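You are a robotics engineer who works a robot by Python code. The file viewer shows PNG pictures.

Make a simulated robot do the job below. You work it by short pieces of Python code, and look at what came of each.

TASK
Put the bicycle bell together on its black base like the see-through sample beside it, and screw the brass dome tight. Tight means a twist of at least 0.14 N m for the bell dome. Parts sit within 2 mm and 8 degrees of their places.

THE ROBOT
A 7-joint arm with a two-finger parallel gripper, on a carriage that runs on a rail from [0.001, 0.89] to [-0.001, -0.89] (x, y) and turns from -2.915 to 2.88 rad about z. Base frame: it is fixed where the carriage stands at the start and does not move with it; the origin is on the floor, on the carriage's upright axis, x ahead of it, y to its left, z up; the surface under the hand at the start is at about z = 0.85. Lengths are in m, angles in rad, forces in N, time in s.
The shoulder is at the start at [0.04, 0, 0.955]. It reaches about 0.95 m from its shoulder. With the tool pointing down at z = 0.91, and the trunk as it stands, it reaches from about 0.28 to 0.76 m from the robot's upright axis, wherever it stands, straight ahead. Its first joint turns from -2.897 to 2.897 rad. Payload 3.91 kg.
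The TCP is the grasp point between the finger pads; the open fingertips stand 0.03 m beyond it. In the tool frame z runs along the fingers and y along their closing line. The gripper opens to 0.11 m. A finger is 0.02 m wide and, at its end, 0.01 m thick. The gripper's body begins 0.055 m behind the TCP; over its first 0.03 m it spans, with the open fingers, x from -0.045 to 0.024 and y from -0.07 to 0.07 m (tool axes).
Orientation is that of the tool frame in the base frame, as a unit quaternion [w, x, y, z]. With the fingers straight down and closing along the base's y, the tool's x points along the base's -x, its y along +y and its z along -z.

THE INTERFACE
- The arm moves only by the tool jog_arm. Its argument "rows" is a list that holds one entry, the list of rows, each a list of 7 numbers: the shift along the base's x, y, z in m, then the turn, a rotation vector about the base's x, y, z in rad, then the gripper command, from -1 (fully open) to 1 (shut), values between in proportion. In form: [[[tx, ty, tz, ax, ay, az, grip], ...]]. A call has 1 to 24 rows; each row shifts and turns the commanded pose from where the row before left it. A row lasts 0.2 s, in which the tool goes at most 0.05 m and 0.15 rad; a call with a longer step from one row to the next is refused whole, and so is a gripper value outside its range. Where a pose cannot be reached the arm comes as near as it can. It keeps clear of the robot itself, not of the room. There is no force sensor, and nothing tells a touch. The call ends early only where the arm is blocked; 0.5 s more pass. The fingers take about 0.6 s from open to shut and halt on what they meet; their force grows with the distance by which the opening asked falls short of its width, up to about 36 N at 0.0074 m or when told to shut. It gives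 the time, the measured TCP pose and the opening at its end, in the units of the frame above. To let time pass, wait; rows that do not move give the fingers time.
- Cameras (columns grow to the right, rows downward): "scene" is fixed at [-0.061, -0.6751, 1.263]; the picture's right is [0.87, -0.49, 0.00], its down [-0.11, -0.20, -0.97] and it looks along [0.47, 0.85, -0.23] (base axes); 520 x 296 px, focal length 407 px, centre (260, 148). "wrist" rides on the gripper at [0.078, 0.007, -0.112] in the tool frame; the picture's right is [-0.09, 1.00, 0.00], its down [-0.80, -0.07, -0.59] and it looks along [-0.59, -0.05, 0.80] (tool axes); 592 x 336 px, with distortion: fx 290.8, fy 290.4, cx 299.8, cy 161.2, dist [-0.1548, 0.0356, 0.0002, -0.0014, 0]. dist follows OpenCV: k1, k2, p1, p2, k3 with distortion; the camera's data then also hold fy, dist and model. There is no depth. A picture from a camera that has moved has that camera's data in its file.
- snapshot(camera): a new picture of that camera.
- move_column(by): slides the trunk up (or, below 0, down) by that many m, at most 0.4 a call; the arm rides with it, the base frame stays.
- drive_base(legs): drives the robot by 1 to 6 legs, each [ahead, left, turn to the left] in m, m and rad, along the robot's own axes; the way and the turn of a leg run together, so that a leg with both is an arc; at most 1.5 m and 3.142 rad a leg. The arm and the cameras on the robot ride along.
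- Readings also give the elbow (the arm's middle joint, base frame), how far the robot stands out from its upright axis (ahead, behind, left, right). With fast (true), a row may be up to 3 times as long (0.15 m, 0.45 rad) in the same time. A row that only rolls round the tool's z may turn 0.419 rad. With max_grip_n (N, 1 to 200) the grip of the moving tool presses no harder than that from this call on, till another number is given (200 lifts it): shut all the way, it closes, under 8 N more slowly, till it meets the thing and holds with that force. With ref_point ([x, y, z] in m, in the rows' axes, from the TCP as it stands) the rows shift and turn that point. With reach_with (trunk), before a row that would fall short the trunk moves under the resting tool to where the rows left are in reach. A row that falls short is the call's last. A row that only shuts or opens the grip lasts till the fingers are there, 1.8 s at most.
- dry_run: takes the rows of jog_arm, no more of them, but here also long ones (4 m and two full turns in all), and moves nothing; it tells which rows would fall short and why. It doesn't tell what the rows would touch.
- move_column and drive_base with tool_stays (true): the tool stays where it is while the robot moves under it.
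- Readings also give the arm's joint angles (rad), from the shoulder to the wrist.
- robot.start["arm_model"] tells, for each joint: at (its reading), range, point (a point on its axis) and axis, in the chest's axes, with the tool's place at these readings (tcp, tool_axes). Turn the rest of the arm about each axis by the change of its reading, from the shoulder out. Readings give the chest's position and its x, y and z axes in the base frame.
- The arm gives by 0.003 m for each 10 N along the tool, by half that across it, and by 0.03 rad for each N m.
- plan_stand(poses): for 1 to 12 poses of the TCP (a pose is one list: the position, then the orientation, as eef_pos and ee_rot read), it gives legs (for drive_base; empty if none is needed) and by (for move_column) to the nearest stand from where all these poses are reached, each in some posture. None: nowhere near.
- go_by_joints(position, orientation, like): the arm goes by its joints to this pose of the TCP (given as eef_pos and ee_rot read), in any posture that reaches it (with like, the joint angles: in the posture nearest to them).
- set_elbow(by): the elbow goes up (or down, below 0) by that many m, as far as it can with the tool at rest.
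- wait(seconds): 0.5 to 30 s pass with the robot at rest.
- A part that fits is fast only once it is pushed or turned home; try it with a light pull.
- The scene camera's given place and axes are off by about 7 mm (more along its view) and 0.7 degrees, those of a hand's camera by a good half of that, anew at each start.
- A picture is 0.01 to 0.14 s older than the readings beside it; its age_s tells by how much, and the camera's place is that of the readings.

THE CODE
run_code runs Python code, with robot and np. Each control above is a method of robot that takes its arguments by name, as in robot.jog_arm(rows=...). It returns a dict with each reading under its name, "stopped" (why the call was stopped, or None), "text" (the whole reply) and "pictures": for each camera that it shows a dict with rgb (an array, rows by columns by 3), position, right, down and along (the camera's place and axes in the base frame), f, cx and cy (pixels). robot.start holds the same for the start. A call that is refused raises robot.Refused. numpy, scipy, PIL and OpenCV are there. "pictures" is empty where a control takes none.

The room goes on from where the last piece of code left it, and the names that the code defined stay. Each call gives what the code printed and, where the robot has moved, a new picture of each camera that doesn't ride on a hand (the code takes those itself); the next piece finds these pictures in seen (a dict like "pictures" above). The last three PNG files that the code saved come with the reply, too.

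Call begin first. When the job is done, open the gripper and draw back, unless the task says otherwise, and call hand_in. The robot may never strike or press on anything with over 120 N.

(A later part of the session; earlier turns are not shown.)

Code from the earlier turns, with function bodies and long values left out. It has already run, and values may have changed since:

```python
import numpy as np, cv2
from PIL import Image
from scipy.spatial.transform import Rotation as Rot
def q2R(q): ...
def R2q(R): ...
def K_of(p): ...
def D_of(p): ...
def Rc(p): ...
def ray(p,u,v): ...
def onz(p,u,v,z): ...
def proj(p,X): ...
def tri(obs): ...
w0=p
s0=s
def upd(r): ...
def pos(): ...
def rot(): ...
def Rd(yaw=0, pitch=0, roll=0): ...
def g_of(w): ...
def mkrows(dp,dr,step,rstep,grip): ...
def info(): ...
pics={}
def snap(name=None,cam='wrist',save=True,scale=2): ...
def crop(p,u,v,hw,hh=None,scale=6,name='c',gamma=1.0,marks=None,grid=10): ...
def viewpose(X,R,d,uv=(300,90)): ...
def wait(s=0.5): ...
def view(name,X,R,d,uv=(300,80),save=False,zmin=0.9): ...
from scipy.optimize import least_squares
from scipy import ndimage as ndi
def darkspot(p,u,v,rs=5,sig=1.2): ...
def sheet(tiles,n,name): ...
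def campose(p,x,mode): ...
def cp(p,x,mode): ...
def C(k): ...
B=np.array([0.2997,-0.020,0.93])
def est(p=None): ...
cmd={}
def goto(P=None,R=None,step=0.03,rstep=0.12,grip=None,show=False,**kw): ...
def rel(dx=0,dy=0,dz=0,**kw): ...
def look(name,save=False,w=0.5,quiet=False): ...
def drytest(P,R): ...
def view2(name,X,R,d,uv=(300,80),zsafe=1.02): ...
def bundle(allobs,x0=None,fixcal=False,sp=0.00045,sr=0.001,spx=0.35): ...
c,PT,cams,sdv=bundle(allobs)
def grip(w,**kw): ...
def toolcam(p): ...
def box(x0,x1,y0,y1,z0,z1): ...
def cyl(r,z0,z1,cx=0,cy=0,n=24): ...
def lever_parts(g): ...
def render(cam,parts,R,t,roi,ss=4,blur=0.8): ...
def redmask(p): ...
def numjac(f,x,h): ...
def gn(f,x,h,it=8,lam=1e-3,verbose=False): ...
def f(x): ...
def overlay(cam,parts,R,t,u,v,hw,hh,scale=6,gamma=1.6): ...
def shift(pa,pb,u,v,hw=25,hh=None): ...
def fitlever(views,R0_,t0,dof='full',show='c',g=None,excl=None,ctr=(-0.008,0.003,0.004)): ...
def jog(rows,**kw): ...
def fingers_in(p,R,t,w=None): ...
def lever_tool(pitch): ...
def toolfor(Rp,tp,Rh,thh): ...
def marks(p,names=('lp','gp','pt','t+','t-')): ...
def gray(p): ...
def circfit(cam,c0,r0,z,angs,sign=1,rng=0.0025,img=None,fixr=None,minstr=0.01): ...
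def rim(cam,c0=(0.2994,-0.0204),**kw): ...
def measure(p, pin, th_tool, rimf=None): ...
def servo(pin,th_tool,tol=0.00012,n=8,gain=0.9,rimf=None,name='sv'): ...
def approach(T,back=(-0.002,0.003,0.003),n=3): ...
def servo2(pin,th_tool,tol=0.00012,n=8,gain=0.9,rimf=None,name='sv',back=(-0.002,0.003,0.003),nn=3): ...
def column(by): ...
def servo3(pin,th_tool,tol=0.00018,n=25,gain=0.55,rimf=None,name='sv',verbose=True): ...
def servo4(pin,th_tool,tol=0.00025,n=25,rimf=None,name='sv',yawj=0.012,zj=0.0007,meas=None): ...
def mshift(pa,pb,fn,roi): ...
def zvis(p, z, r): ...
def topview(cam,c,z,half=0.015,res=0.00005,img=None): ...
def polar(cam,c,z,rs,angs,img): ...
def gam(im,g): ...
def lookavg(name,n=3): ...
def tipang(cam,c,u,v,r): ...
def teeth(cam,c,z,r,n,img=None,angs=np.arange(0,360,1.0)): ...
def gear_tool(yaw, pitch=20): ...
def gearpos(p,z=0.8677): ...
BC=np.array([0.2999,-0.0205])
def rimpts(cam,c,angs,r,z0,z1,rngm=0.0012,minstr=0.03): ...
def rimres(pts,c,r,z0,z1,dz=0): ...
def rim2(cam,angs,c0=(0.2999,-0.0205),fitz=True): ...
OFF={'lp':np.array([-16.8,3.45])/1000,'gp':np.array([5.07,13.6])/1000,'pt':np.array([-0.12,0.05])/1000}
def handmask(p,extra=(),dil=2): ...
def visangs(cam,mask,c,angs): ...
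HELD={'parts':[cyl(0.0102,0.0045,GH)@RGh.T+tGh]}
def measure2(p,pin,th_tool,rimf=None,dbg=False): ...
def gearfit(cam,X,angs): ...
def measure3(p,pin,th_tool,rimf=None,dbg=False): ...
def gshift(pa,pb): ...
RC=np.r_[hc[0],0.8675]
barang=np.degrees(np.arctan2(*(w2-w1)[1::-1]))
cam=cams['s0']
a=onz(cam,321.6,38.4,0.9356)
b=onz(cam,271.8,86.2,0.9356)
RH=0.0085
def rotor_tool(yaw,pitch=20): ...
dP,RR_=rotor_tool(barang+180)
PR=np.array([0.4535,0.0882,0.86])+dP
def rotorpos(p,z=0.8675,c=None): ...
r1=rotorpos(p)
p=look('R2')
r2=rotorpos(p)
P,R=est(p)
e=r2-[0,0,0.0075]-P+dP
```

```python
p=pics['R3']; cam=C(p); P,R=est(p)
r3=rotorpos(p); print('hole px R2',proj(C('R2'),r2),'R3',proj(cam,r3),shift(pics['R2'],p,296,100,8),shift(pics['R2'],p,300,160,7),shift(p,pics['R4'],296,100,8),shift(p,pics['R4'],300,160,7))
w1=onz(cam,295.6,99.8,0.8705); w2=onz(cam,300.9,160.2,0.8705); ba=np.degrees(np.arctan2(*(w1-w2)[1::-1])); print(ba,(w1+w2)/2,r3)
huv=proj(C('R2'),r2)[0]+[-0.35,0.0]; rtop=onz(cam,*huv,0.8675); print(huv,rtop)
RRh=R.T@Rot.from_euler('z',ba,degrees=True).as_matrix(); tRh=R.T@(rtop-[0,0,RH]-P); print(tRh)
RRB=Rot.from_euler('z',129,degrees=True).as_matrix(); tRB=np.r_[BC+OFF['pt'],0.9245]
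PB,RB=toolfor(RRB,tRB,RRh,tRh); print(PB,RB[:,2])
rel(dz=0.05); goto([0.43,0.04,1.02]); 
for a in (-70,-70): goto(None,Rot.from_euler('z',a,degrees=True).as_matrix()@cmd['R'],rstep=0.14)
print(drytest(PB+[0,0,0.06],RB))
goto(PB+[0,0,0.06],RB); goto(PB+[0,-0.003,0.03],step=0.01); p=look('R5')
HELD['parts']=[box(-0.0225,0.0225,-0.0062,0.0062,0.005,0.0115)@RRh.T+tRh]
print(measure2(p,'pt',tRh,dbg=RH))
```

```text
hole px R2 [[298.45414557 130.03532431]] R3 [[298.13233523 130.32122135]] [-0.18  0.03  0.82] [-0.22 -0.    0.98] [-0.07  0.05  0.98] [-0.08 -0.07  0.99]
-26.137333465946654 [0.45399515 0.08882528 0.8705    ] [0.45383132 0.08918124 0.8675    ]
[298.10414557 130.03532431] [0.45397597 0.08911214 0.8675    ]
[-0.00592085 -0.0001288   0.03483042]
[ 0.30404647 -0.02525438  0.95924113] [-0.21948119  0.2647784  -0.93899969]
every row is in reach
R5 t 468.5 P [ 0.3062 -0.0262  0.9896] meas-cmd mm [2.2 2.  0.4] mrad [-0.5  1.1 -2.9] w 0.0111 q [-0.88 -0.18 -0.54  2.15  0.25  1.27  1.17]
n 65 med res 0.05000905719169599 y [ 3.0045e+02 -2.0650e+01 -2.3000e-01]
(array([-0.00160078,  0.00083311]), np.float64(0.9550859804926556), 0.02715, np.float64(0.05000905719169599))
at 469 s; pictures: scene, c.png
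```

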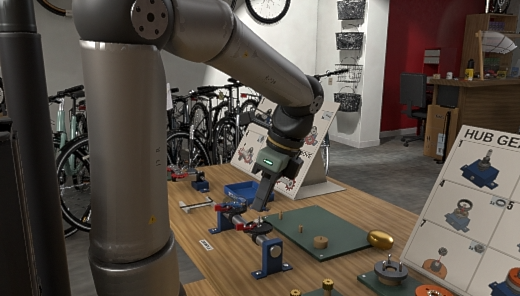

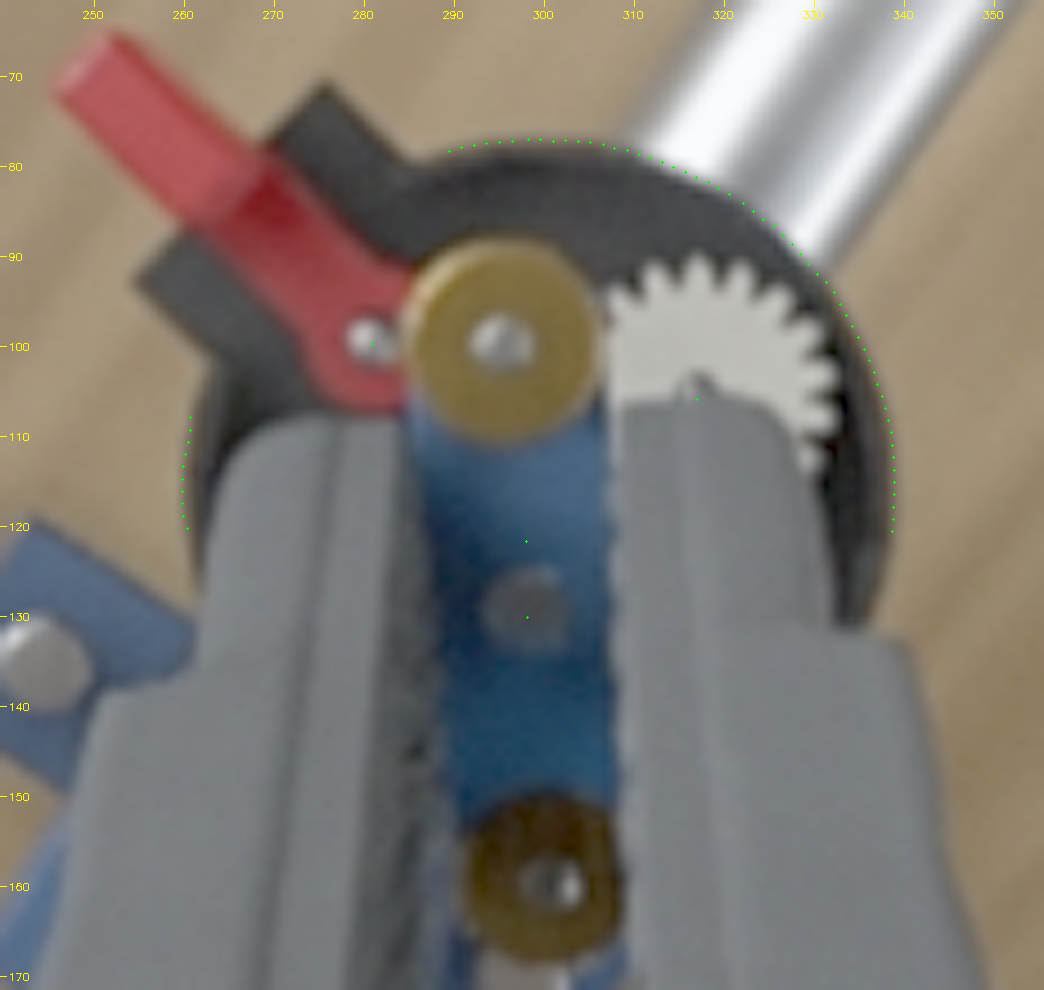

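```python
rel(-0.0016,0.0008,-0.002,step=0.003); column(-0.006)
p,e=servo4('pt',tRh,tol=0.00016,n=30,meas=measure2,yawj=0.008,zj=0.0005)
print(measure2(p,'pt',tRh,dbg=RH))
P,R=est(p); print('bar angle',np.degrees(np.arctan2(*(R@RRh)[1::-1,0])),'axis',(R@RRh)[:,2])
```

```text
(0.20,-0.19) (0.73,-0.38) (0.80,-0.42) (-0.10,0.14) (-0.12,0.08)
err mm [-0.12  0.08] z 0.9476 rim r 27.15 cmd [303.29 -27.9  981.55]
n 61 med res 0.039164631682141876 y [299.7  -20.66  -0.87]
(array([-1.20272474e-04,  8.11867800e-05]), np.float64(0.9476198964260776), 0.02715, np.float64(0.039164631682141876))
bar angle 129.2802721474558 axis [ 1.23907945e-03 -5.02305282e-04  9.99999106e-01]
at 474 s; pictures: scene, c.png
```

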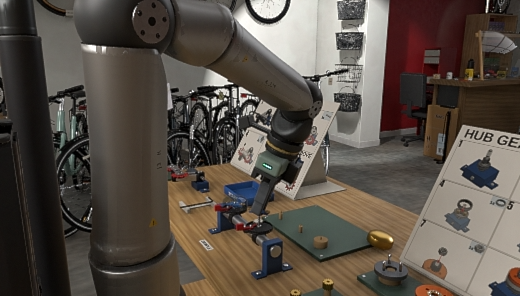

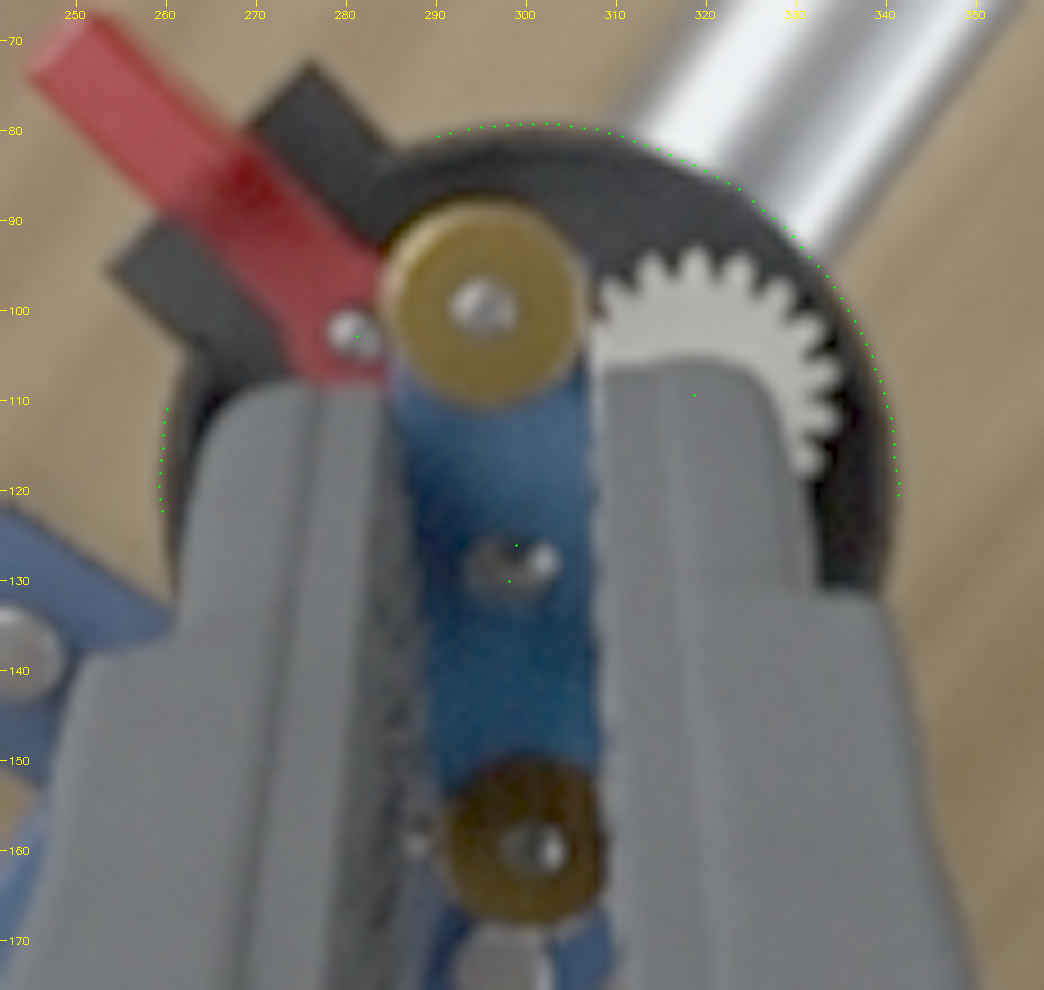

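```python
pref=p; z0=cmd['P'][2]; zs=0.9476; tiles=[]
def rstep(by):
    column(by); p=look('sv',quiet=True); e,z,_,_=measure2(p,'pt',tRh); sh=np.r_[shift(pref,p,296,100,7)[:2],shift(pref,p,300,160,6)[:2]]
    ex=zs+cmd['P'][2]-z0
    print(np.round(e*1000,2),'z %.4f exp %.4f'%(z,ex),'shift',sh,'w',p['w'])
    tiles.append(crop(p,300,128,38,45,name=None,scale=5,gamma=2.0))
    return np.abs(sh).max()<0.6 and z-ex<0.0018
for by in (-0.003,-0.001,-0.001,-0.001,-0.002,-0.003,-0.003,-0.003):
    if not rstep(by): break
sheet(tiles,4,'c')
```

```text
[-0.06  0.01] z 0.9444 exp 0.9446 shift [ 0.09  0.1  -0.03  0.05] w 0.0111
[-0.04 -0.01] z 0.9435 exp 0.9436 shift [ 0.14  0.02 -0.06  0.  ] w 0.0111
[-0.1   0.03] z 0.9422 exp 0.9426 shift [ 0.14  0.04 -0.05 -0.01] w 0.0111
[-0.08 -0.01] z 0.9413 exp 0.9416 shift [ 0.13  0.07 -0.04 -0.  ] w 0.0111
[-0.07  0.06] z 0.9390 exp 0.9396 shift [ 0.12  0.06 -0.08 -0.01] w 0.0111
[0.01 0.07] z 0.9365 exp 0.9366 shift [ 0.1   0.06 -0.06 -0.06] w 0.0111
[0.03 0.06] z 0.9334 exp 0.9336 shift [ 0.11  0.07 -0.07 -0.05] w 0.0111
[0.04 0.08] z 0.9303 exp 0.9306 shift [ 0.14  0.09 -0.09 -0.09] w 0.0111
at 483 s; pictures: scene, c.png
```

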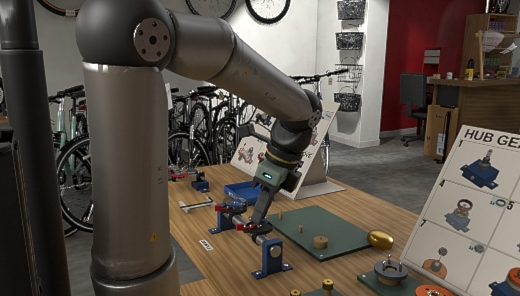

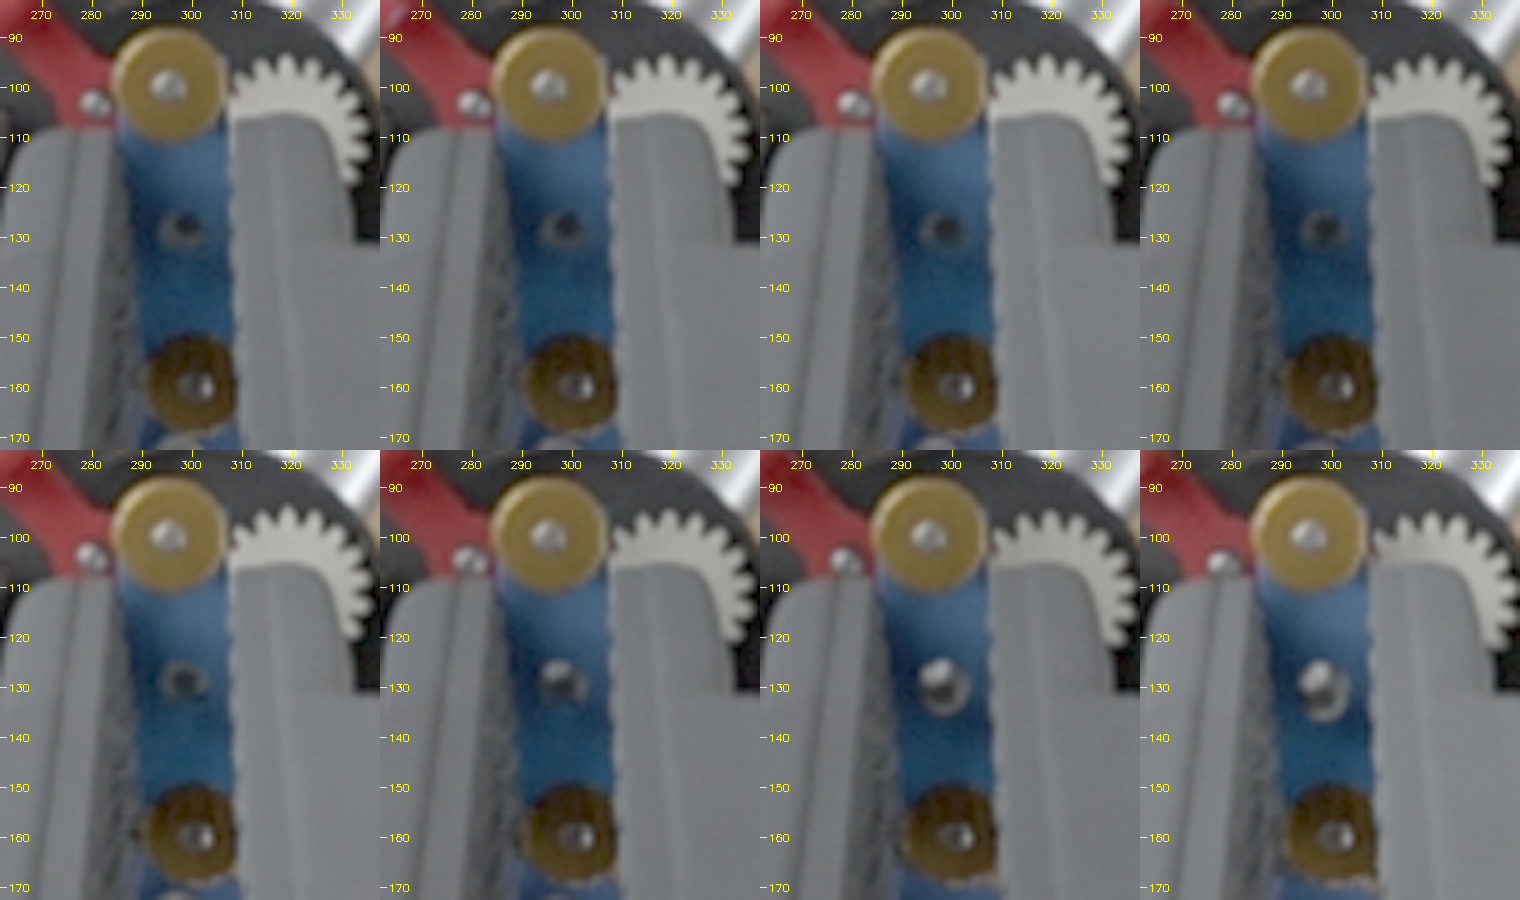

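```python
tiles=[]
for by in (-0.0015,-0.001,-0.001,-0.001):
    if not rstep(by): break
sheet(tiles,4,'c')
```

```text
[0.05 0.07] z 0.9293 exp 0.9291 shift [ 0.12  0.09 -0.08 -0.06] w 0.0111
[0.03 0.07] z 0.9278 exp 0.9281 shift [ 0.12  0.11 -0.04 -0.05] w 0.0111
[0.06 0.06] z 0.9270 exp 0.9271 shift [ 0.11  0.12 -0.04 -0.05] w 0.0111
[0.07 0.06] z 0.9263 exp 0.9261 shift [ 0.1   0.11 -0.02 -0.02] w 0.0111
at 488 s; pictures: scene, c.png
```

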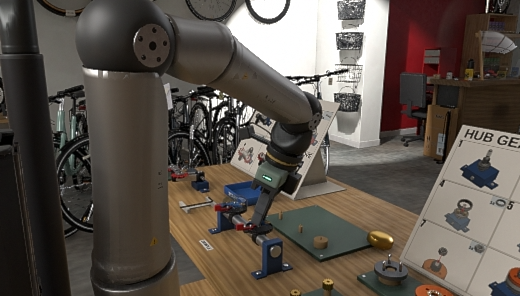

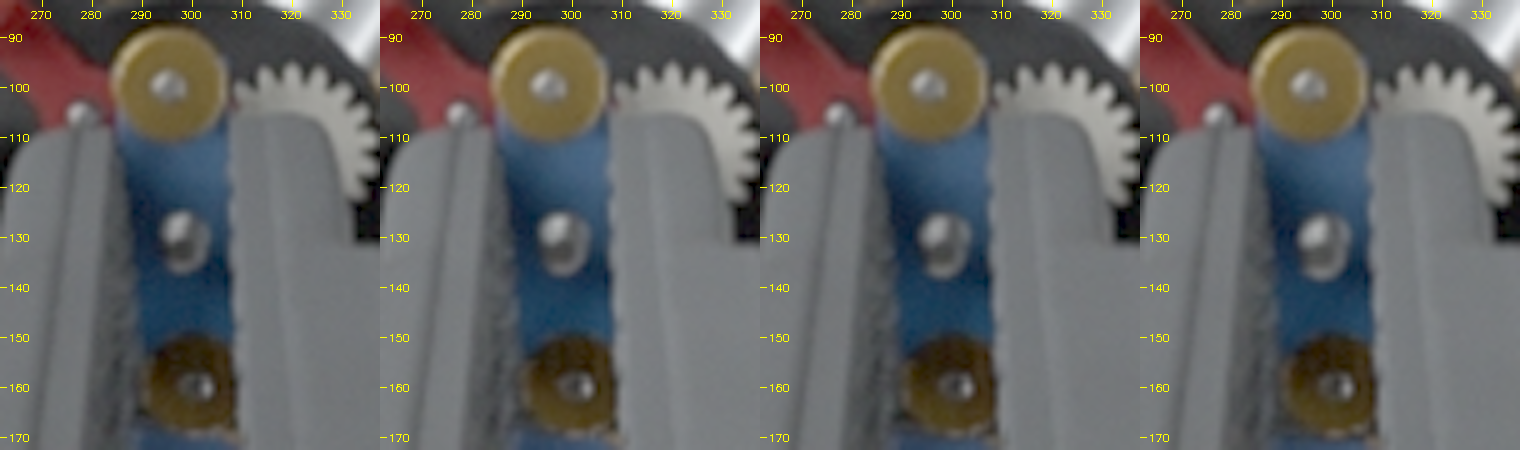

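```python
tiles=[]; rstep(-0.0006)
grip(0.016); look('R6'); column(0.03); grip(0.11); p=look('R7')
view2('J-90',B,Rd(-90,-20),0.185,(300,100),zsafe=1.01)
sheet([crop(pics['R6'],298,122,60,55,name=None,scale=6,gamma=2.0),crop(p,298,112,60,55,name=None,scale=6,gamma=2.0)],2,'c')
sheet([crop(pics['J-90'],285,92,65,45,name=None,scale=6,gamma=2.0),crop(pics['s-90'],285,92,65,45,name=None,scale=6,gamma=2.0)],2,'c1')
```

```text
[0.08 0.04] z 0.9251 exp 0.9255 shift [ 0.1   0.09 -0.05 -0.08] w 0.0111
R6 t 489.6 P [ 0.3033 -0.026   0.96  ] meas-cmd mm [-0.   1.9  0.5] mrad [ 0.8  0.8 -1.5] w 0.0161 q [-0.89 -0.18 -0.54  2.16  0.25  1.26  1.16]
R7 t 492.1 P [ 0.3033 -0.0254  0.9891] meas-cmd mm [ 0.1  2.5 -0.3] mrad [ 1.   0.7 -1.2] w 0.1096 q [-0.89 -0.18 -0.55  2.15  0.25  1.27  1.16]
J-90 t 496.2 P [3.003e-01 4.000e-04 9.841e-01] meas-cmd mm [1.1 3.  0.7] mrad [-0.1 -2.  -5.4] w 0.1096 q [-0.86 -0.06 -0.11  2.08 -0.27  1.37  2.41]
at 496 s; pictures: scene, c.png, c1.png
```

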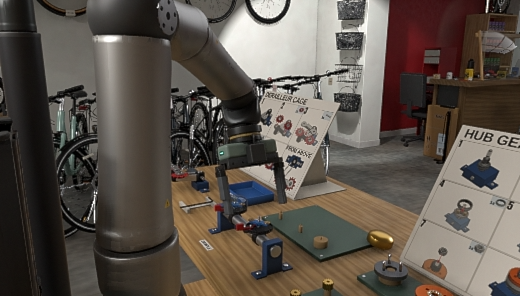

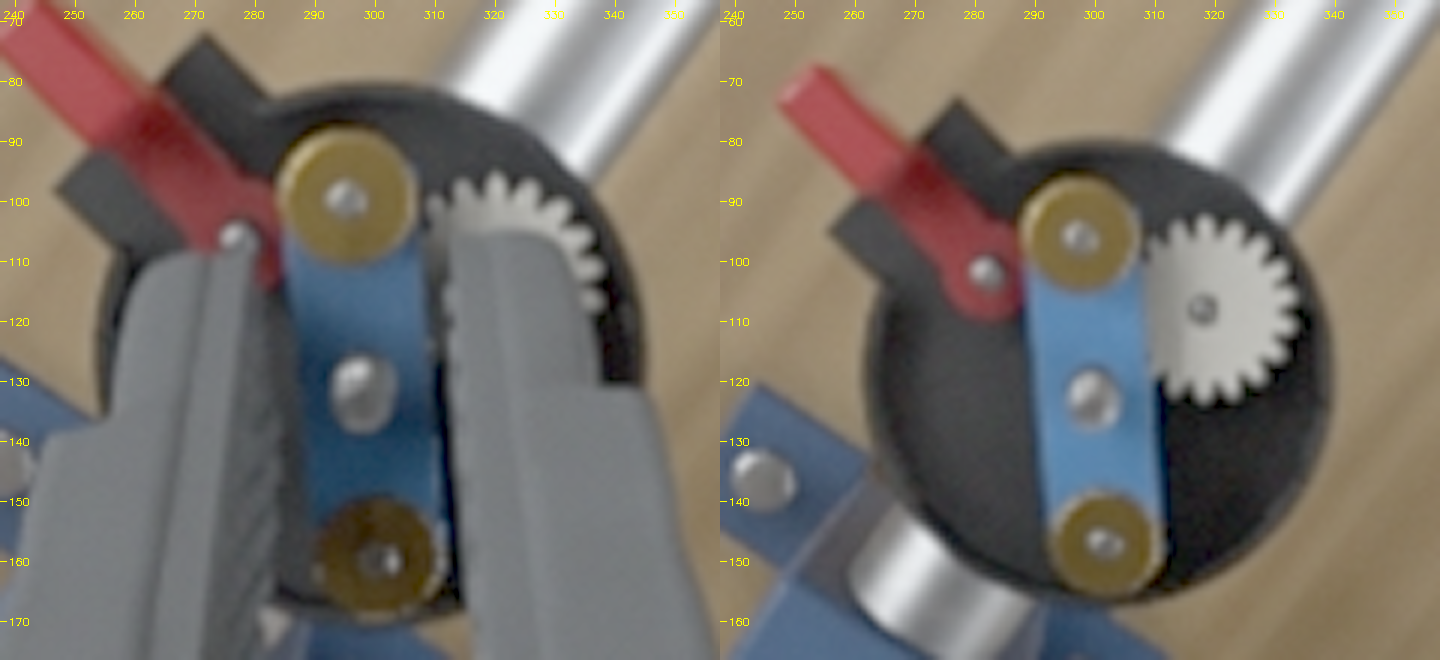

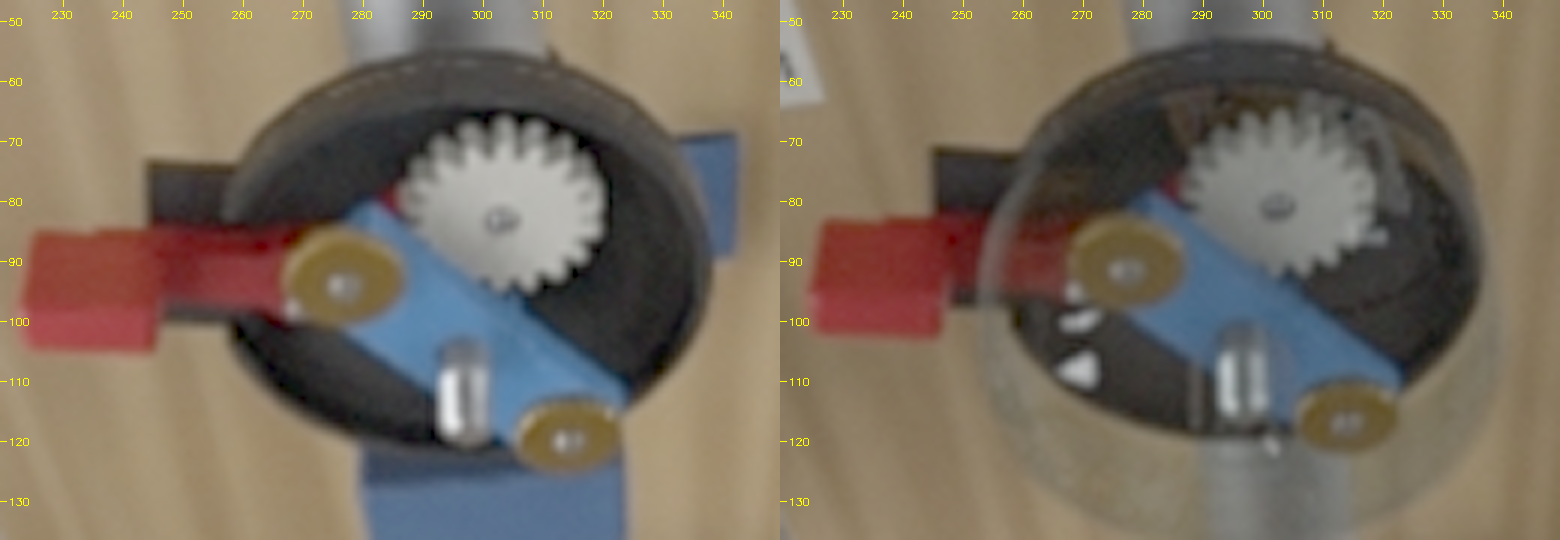

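```python
sc=s0
print('sign bottom corner',onz(w0,284.5,77,0.85),onz(C('post'),83.5,99.5,0.85),onz(C('m-135'),488,137.5,0.85),onz(C('m0'),124,154.5,0.85),onz(sc,400,259,0.85))
o,d=ray(sc,463,125)
for y in (-0.12,-0.13,-0.14,-0.15): print('sign top if y=',y,o+d*(y-o[1])/d[1])
print('sign rear foot',onz(w0,295.5,168,0.85))
D0=np.array([0.559,-0.090,0.868])
rel(dz=0.05); goto([0.45,-0.02,1.03],Rd(-30))
view2('D0',D0,Rd(-30,0),0.21,(300,70),zsafe=1.0)
view2('D1',D0,Rd(-85,-20),0.21,(300,70),zsafe=1.0)
for k in ('D0','D1'): Image.fromarray(gam(cv2.resize(pics[k]['rgb'][:200],None,fx=2.5,fy=2.5,interpolation=cv2.INTER_CUBIC),1.5)).save(k+'.png')
```

```text
sign bottom corner [ 0.54518579 -0.16138837  0.85      ] [ 0.54624773 -0.16220337  0.85      ] [ 0.54439819 -0.16616233  0.85      ] [ 0.54676435 -0.16374754  0.85      ] [ 0.55928609 -0.14961263  0.85      ]
sign top if y= -0.12 [ 0.75797163 -0.12        1.10734032]
sign top if y= -0.13 [ 0.74321804 -0.13        1.11014449]
sign top if y= -0.14 [ 0.72846445 -0.14        1.11294867]
sign top if y= -0.15 [ 0.71371087 -0.15        1.11575284]
sign rear foot [ 0.73328146 -0.16139976  0.85      ]
D0 t 502.6 P [ 0.5693 -0.094   0.9569] meas-cmd mm [1.5 2.6 2.3] mrad [-6.3  1.  -3.1] w 0.1096 q [-0.44  0.43 -0.41  1.52  0.17  1.23  0.54]
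D1 t 507.0 P [ 0.5574 -0.0666  0.9536] meas-cmd mm [1.4 4.3 0.5] mrad [-2.2  1.  -2.8] w 0.1096 q [-0.79  0.51 -0.67  1.52 -0.04  1.24  1.69]
at 507 s; pictures: scene, D0.png, D1.png
```

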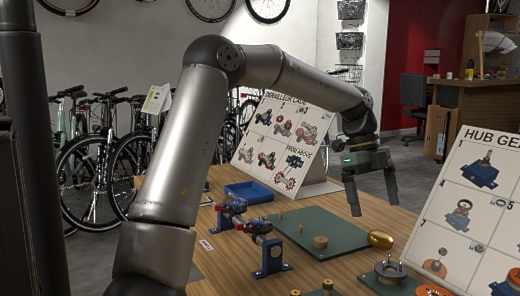

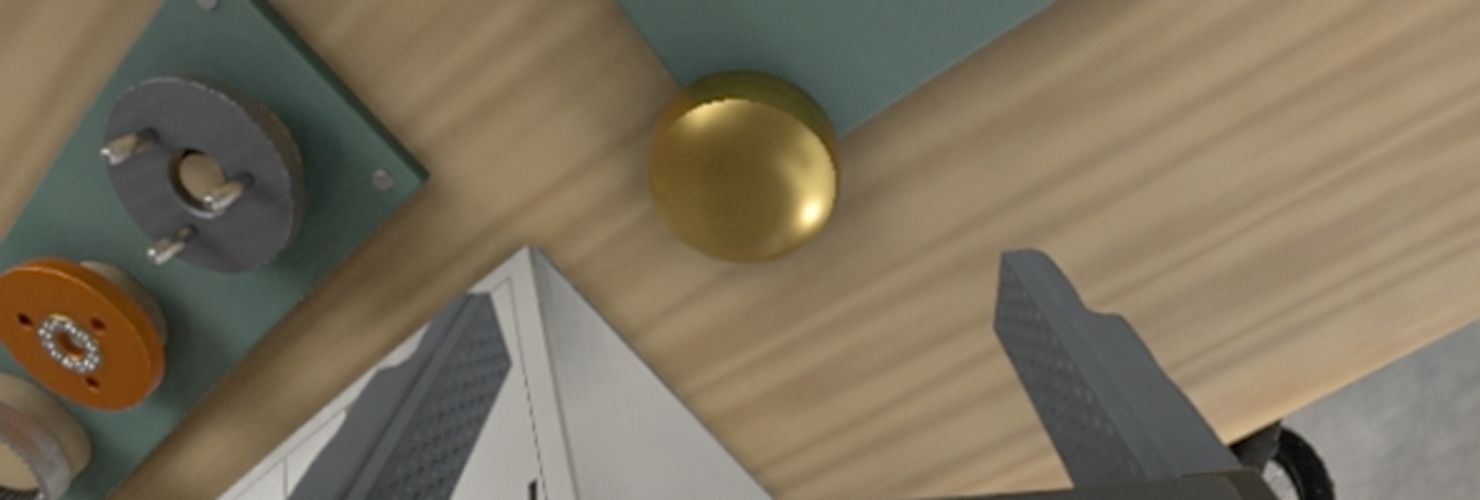

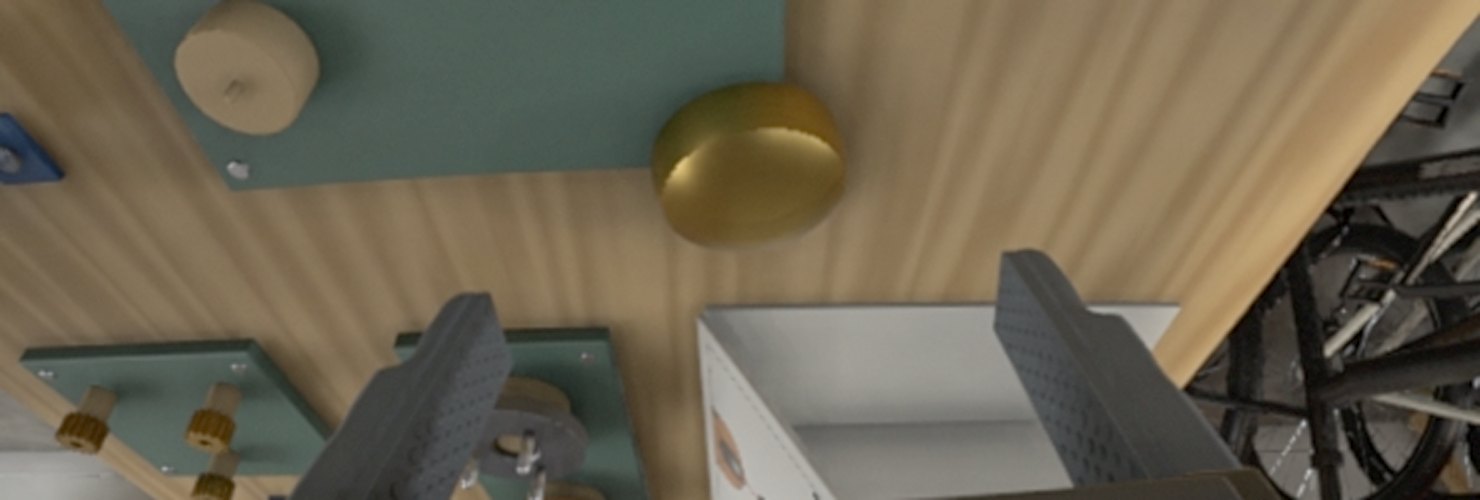

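```python
def dome_pts(g,n=48):
    R_,h1,H,ex=g; t=np.linspace(0,np.pi/2,10)
    prof=[(R_,0)]+[(R_*max(np.cos(a),0)**(2/ex),h1+(H-h1)*np.sin(a)**(2/ex)) for a in t]
    a=np.linspace(0,2*np.pi,n,endpoint=False)
    return np.array([[r*np.cos(b),r*np.sin(b),z] for r,z in prof for b in a])/1000
def goldmask(p):
    f=p['rgb'].astype(float); m=(f[...,1]-f[...,2])/(f[...,1]+f[...,2]+6)
    return m
dv=['D0','D1','L1','k0','m-135','f0']
CD={k:(cams[k] if k in cams else C(k)) for k in dv}
tiles=[]
for k in dv:
    uv=proj(CD[k],D0)[0]; q=dict(pics[k]); m=goldmask(q); q['rgb']=np.repeat(np.clip(m/0.6,0,1)[...,None]*255,3,2)
    a=crop(pics[k],uv[0],uv[1],66,50,name=None,scale=4,gamma=1.5,grid=20); b=crop(q,uv[0],uv[1],66,50,name=None,scale=4,grid=20)
    for im in (a,b):
        t_=np.zeros((400,528,3),np.uint8); t_[:im.shape[0],:im.shape[1]]=im[:400,:528]; tiles.append(t_)
sheet(tiles[0:6:2]+tiles[1:6:2],3,'c'); sheet(tiles[6::2]+tiles[7::2],3,'c1')
```

```text
at 507 s; pictures: c.png, c1.png
```

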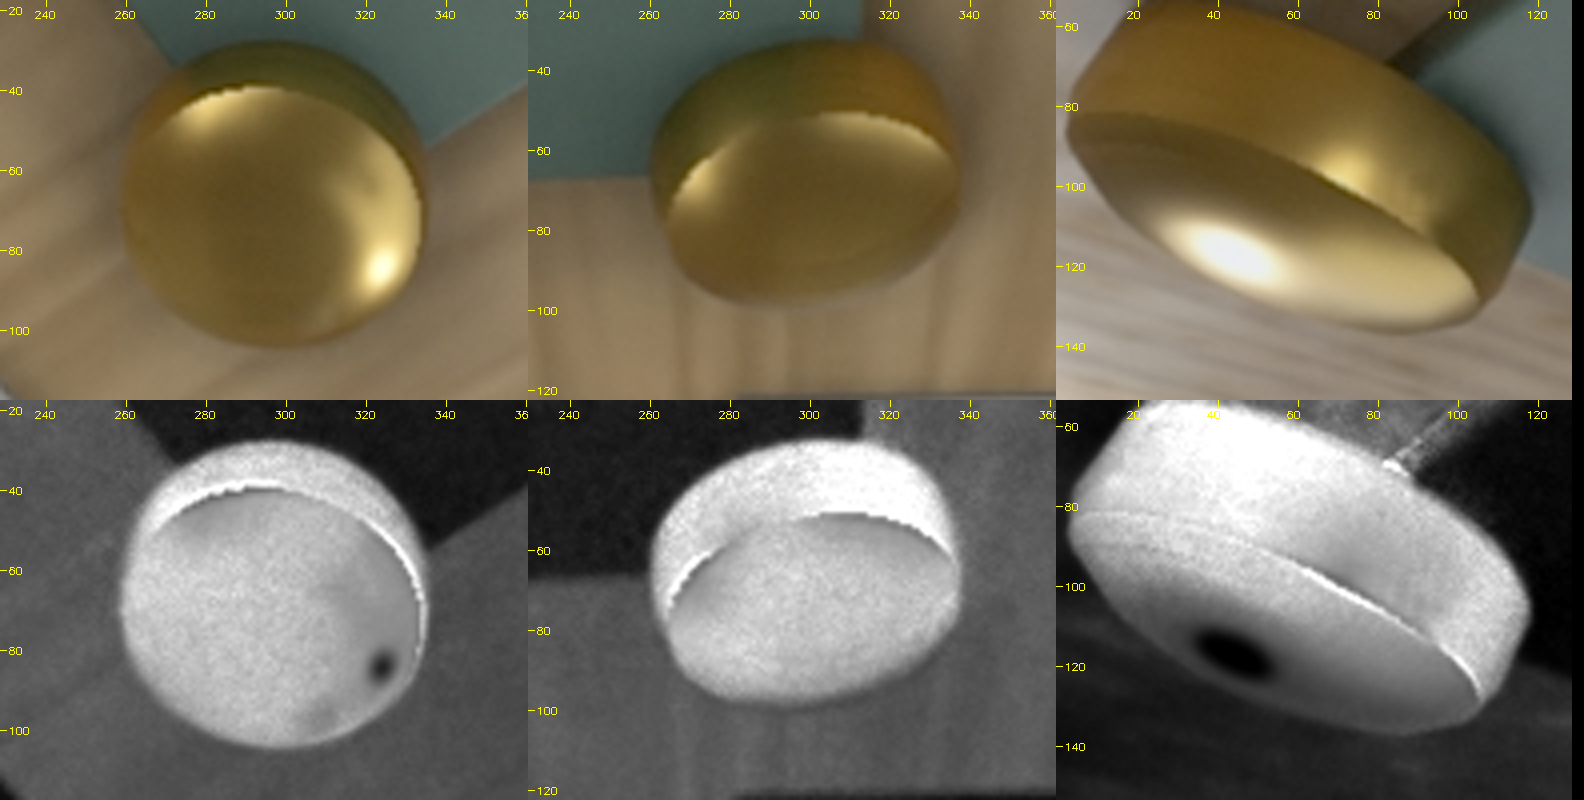

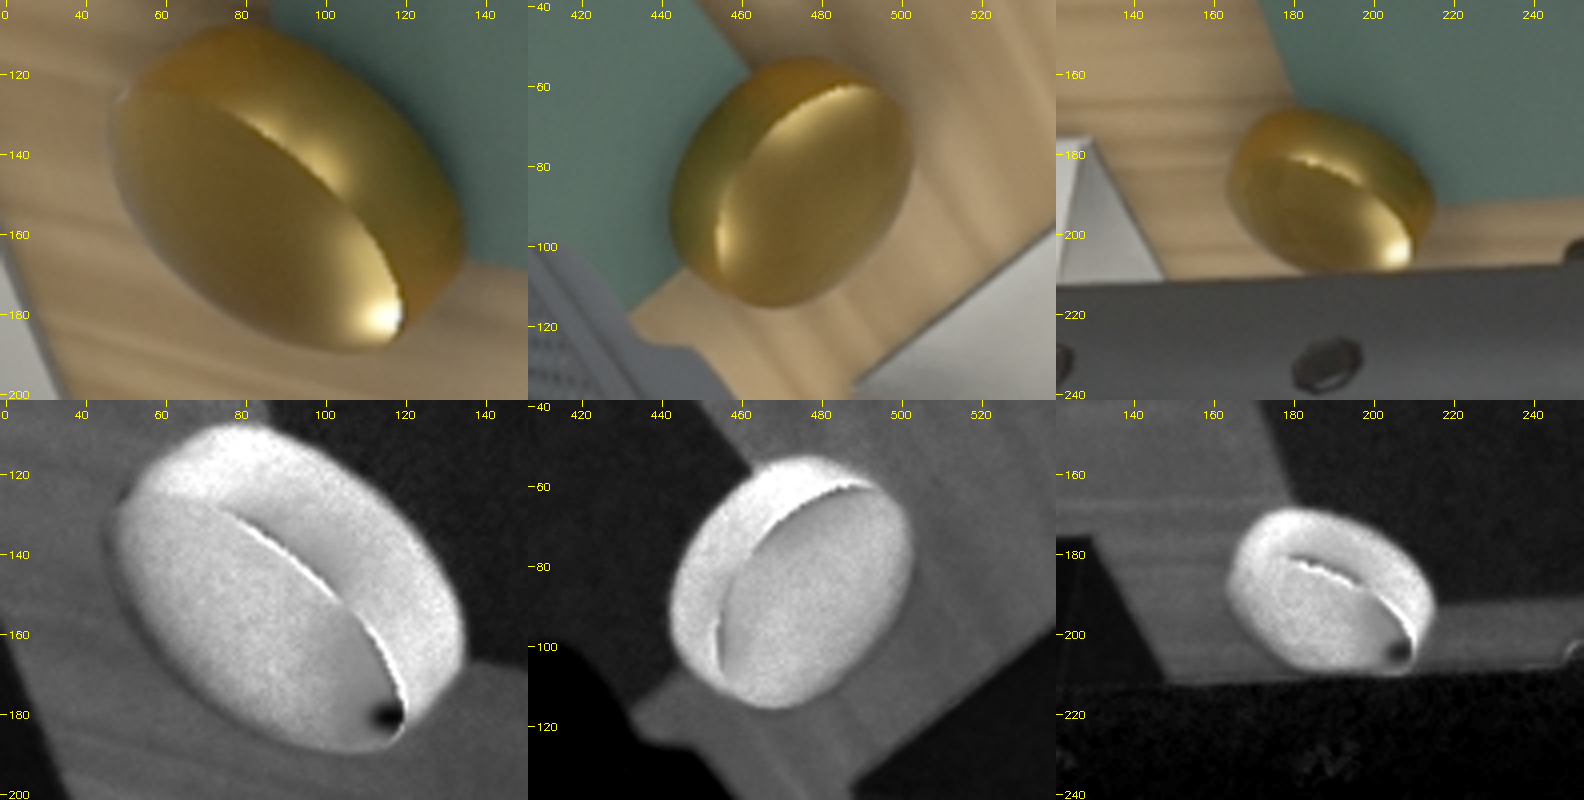

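```python
def dome_pts(g,n=72):
    Ra,Rb,h1,hc=g
    prof=[(Ra,0),(Rb,h1)]+[(Rb*f,h1+hc*(1-f*f)) for f in (0.9,0.8,0.65,0.5,0.3,0.05)]
    a=np.linspace(0,2*np.pi,n,endpoint=False)
    return np.array([[r*np.cos(b),r*np.sin(b),z] for r,z in prof for b in a])/1000
def dome_edge(p,uv,rmin=15,rmax=70,thr=0.30):
    m=ndi.gaussian_filter(goldmask(p),0.7); out=[]
    for a in np.radians(np.arange(0,360,5)):
        rr=np.arange(rmin,rmax,0.25); U=uv[0]+rr*np.cos(a); V=uv[1]+rr*np.sin(a)
        pr=ndi.map_coordinates(m,[V,U],order=1,mode='nearest'); idx=np.where(pr>thr)[0]
        if len(idx)==0 or idx[-1]>len(rr)-14: continue
        i=idx[-1]; w=slice(max(i-8,0),i+9); d=-np.gradient(pr)[w]; j=w.start+d.argmax()
        if V[j]<2 or U[j]<2 or V[j]>203: continue
        out.append((U[j],V[j]))
    return np.array(out)
def hulldist(uvs,pts):
    from scipy.spatial import ConvexHull
    eq=ConvexHull(uvs).equations; return (pts@eq[:,:2].T+eq[:,2]).max(1)
def tiltR(a): return Rot.from_rotvec([a[0],a[1],0]).as_matrix()
ED={k:dome_edge(pics[k],proj(CD[k],D0)[0]) for k in dv}
def f(x):
    X=dome_pts(x[5:9])@tiltR(x[3:5]).T+x[:3]/1000
    return np.concatenate([hulldist(proj(CD[k],X)+x[9+2*i:11+2*i],ED[k]) for i,k in enumerate(dv)]+[x[9:]*1.2])
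s=least_squares(f,np.r_[557,-90,857,0.15,0.1,27,27,16,6,np.zeros(12)],loss='soft_l1',f_scale=0.5,x_scale=np.r_[[1]*3,0.02,0.02,[1]*16]); x=s.x
print(np.round(x,2),np.median(np.abs(s.fun))); RD=tiltR(x[3:5]); tD=x[:3]/1000; gD=x[5:9]; print('axis',RD[:,2],'tilt',np.degrees(np.arccos(RD[2,2])),'az',np.degrees(np.arctan2(RD[1,2],RD[0,2])),'lowest',(dome_pts(gD)@RD.T+tD)[:,2].min())
sheet([overlay(CD[k],[dome_pts(gD)],RD,tD,*proj(CD[k],D0)[0].astype(int),66,50,4) for k in dv],3,'c')
```

```text
[ 5.6019e+02 -8.8570e+01  8.5769e+02  1.6000e-01  1.1000e-01  2.7450e+01
  2.6980e+01  1.1920e+01  4.5300e+00 -2.1000e-01  6.3000e-01 -3.0000e-02
 -6.7000e-01  8.0000e-02 -2.6600e+00  1.5000e-01  2.5000e-01  3.3000e-01
 -4.6000e-01 -4.2000e-01  2.2000e-01] 0.4382033629729243
axis [ 0.10639513 -0.15408951  0.98231181] tilt 10.792487093898787 az -55.37584619852785 lowest 0.8525497005278825
at 507 s; pictures: c.png
```

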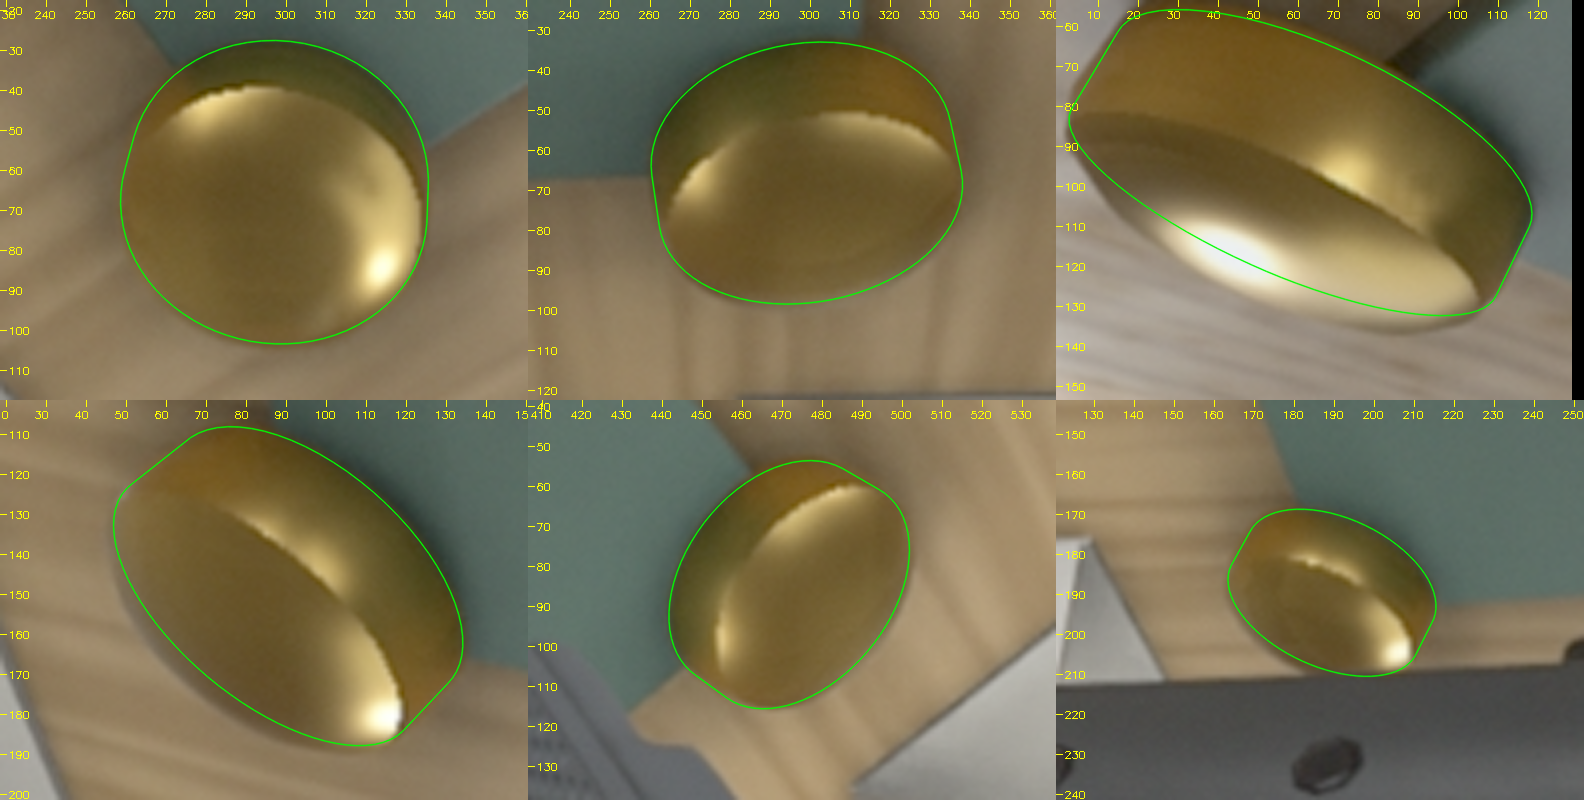

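```python
Rg=Rd(-52,5); tip=tD+RD@np.array([0,0,0.0025]); Pg=tip-0.03*Rg[:,2]; print(Pg)
goto([0.55,-0.075,0.97],Rg); grip(0.072)
goto(Pg+[-0.0014,-0.003,0.045]); goto(Pg+[-0.0014,-0.003,0.022],step=0.01); p=look('D2')
P,R=est(p); print('dome in tool',np.round(R.T@(tD-P)*1000,1))
Image.fromarray(overlay(C(p),[dome_pts(gD)],RD,tD,298,110,95,75,5)).save('c.png')
```

```text
[ 0.56206806 -0.0910123   0.89003153]
D2 t 512.8 P [ 0.5617 -0.0907  0.9116] meas-cmd mm [ 1.   3.3 -0.4] mrad [ 2.1  0.2 -2.2] w 0.0716 q [-0.43  0.48 -0.43  1.59  0.29  1.18  0.83]
dome in tool [-2.2  0.1 54. ]
at 513 s; pictures: scene, c.png
```

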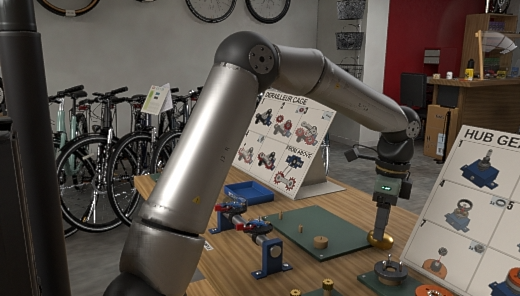

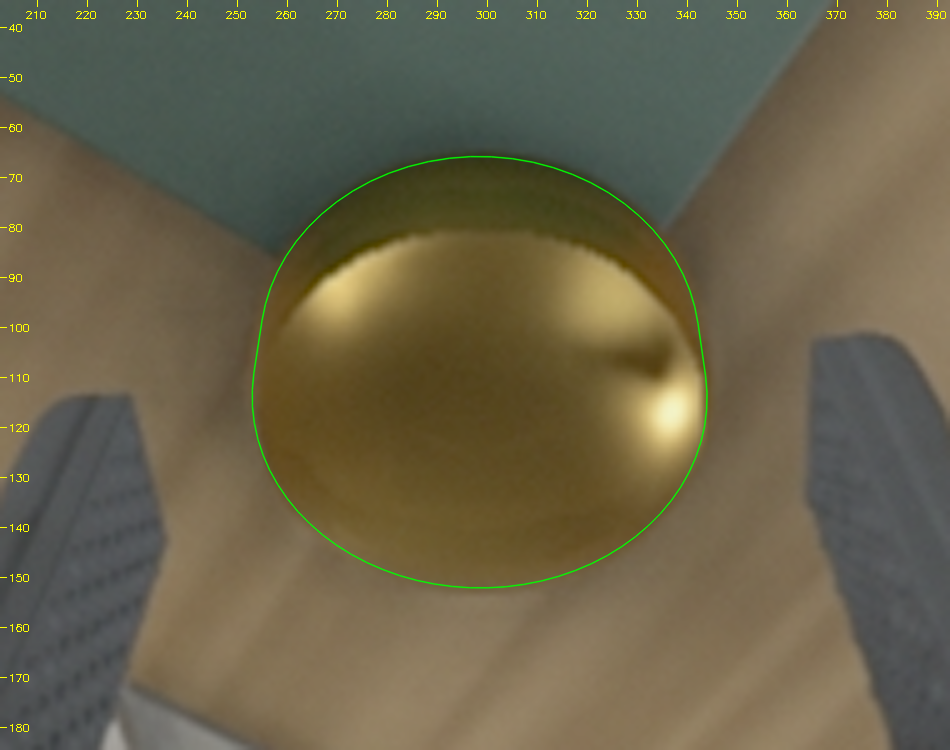

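```python
rel(0.0005,-0.0005,-0.021,step=0.005); look('D3')
grip(0.06); grip(0.0,max_grip_n=15); look('D4')
rel(dz=0.03,step=0.008); look('D5')
goto([0.51,0.0,0.93],Rd(-52,-6)); p=look('D6',save=True)
sheet([crop(pics[k],298,125,75,65,name=None,scale=3,gamma=1.6,grid=20) for k in ['D3','D4','D5']],3,'c')
```

```text
D3 t 514.7 P [ 0.5615 -0.091   0.8926] meas-cmd mm [0.3 3.5 1.6] mrad [ 2.8  0.5 -2.6] w 0.0716 q [-0.42  0.5  -0.42  1.62  0.3   1.13  0.82]
D4 t 516.5 P [ 0.5615 -0.0909  0.8927] meas-cmd mm [0.3 3.6 1.7] mrad [ 2.7  0.6 -2.6] w 0.0547 q [-0.42  0.5  -0.42  1.62  0.3   1.13  0.82]
D5 t 518.2 P [ 0.5616 -0.0902  0.9216] meas-cmd mm [0.4 4.3 0.6] mrad [ 3.2  1.6 -2.4] w 0.0547 q [-0.43  0.47 -0.43  1.57  0.28  1.2   0.84]
D6 t 520.0 P [0.5115 0.0037 0.9294] meas-cmd mm [ 1.5  3.7 -0.6] mrad [ 3.8  7.1 -4.4] w 0.0547 q [-0.76  0.37 -0.48  1.71  0.08  1.07  1.2 ]
at 520 s; pictures: scene, D6.png, c.png
```

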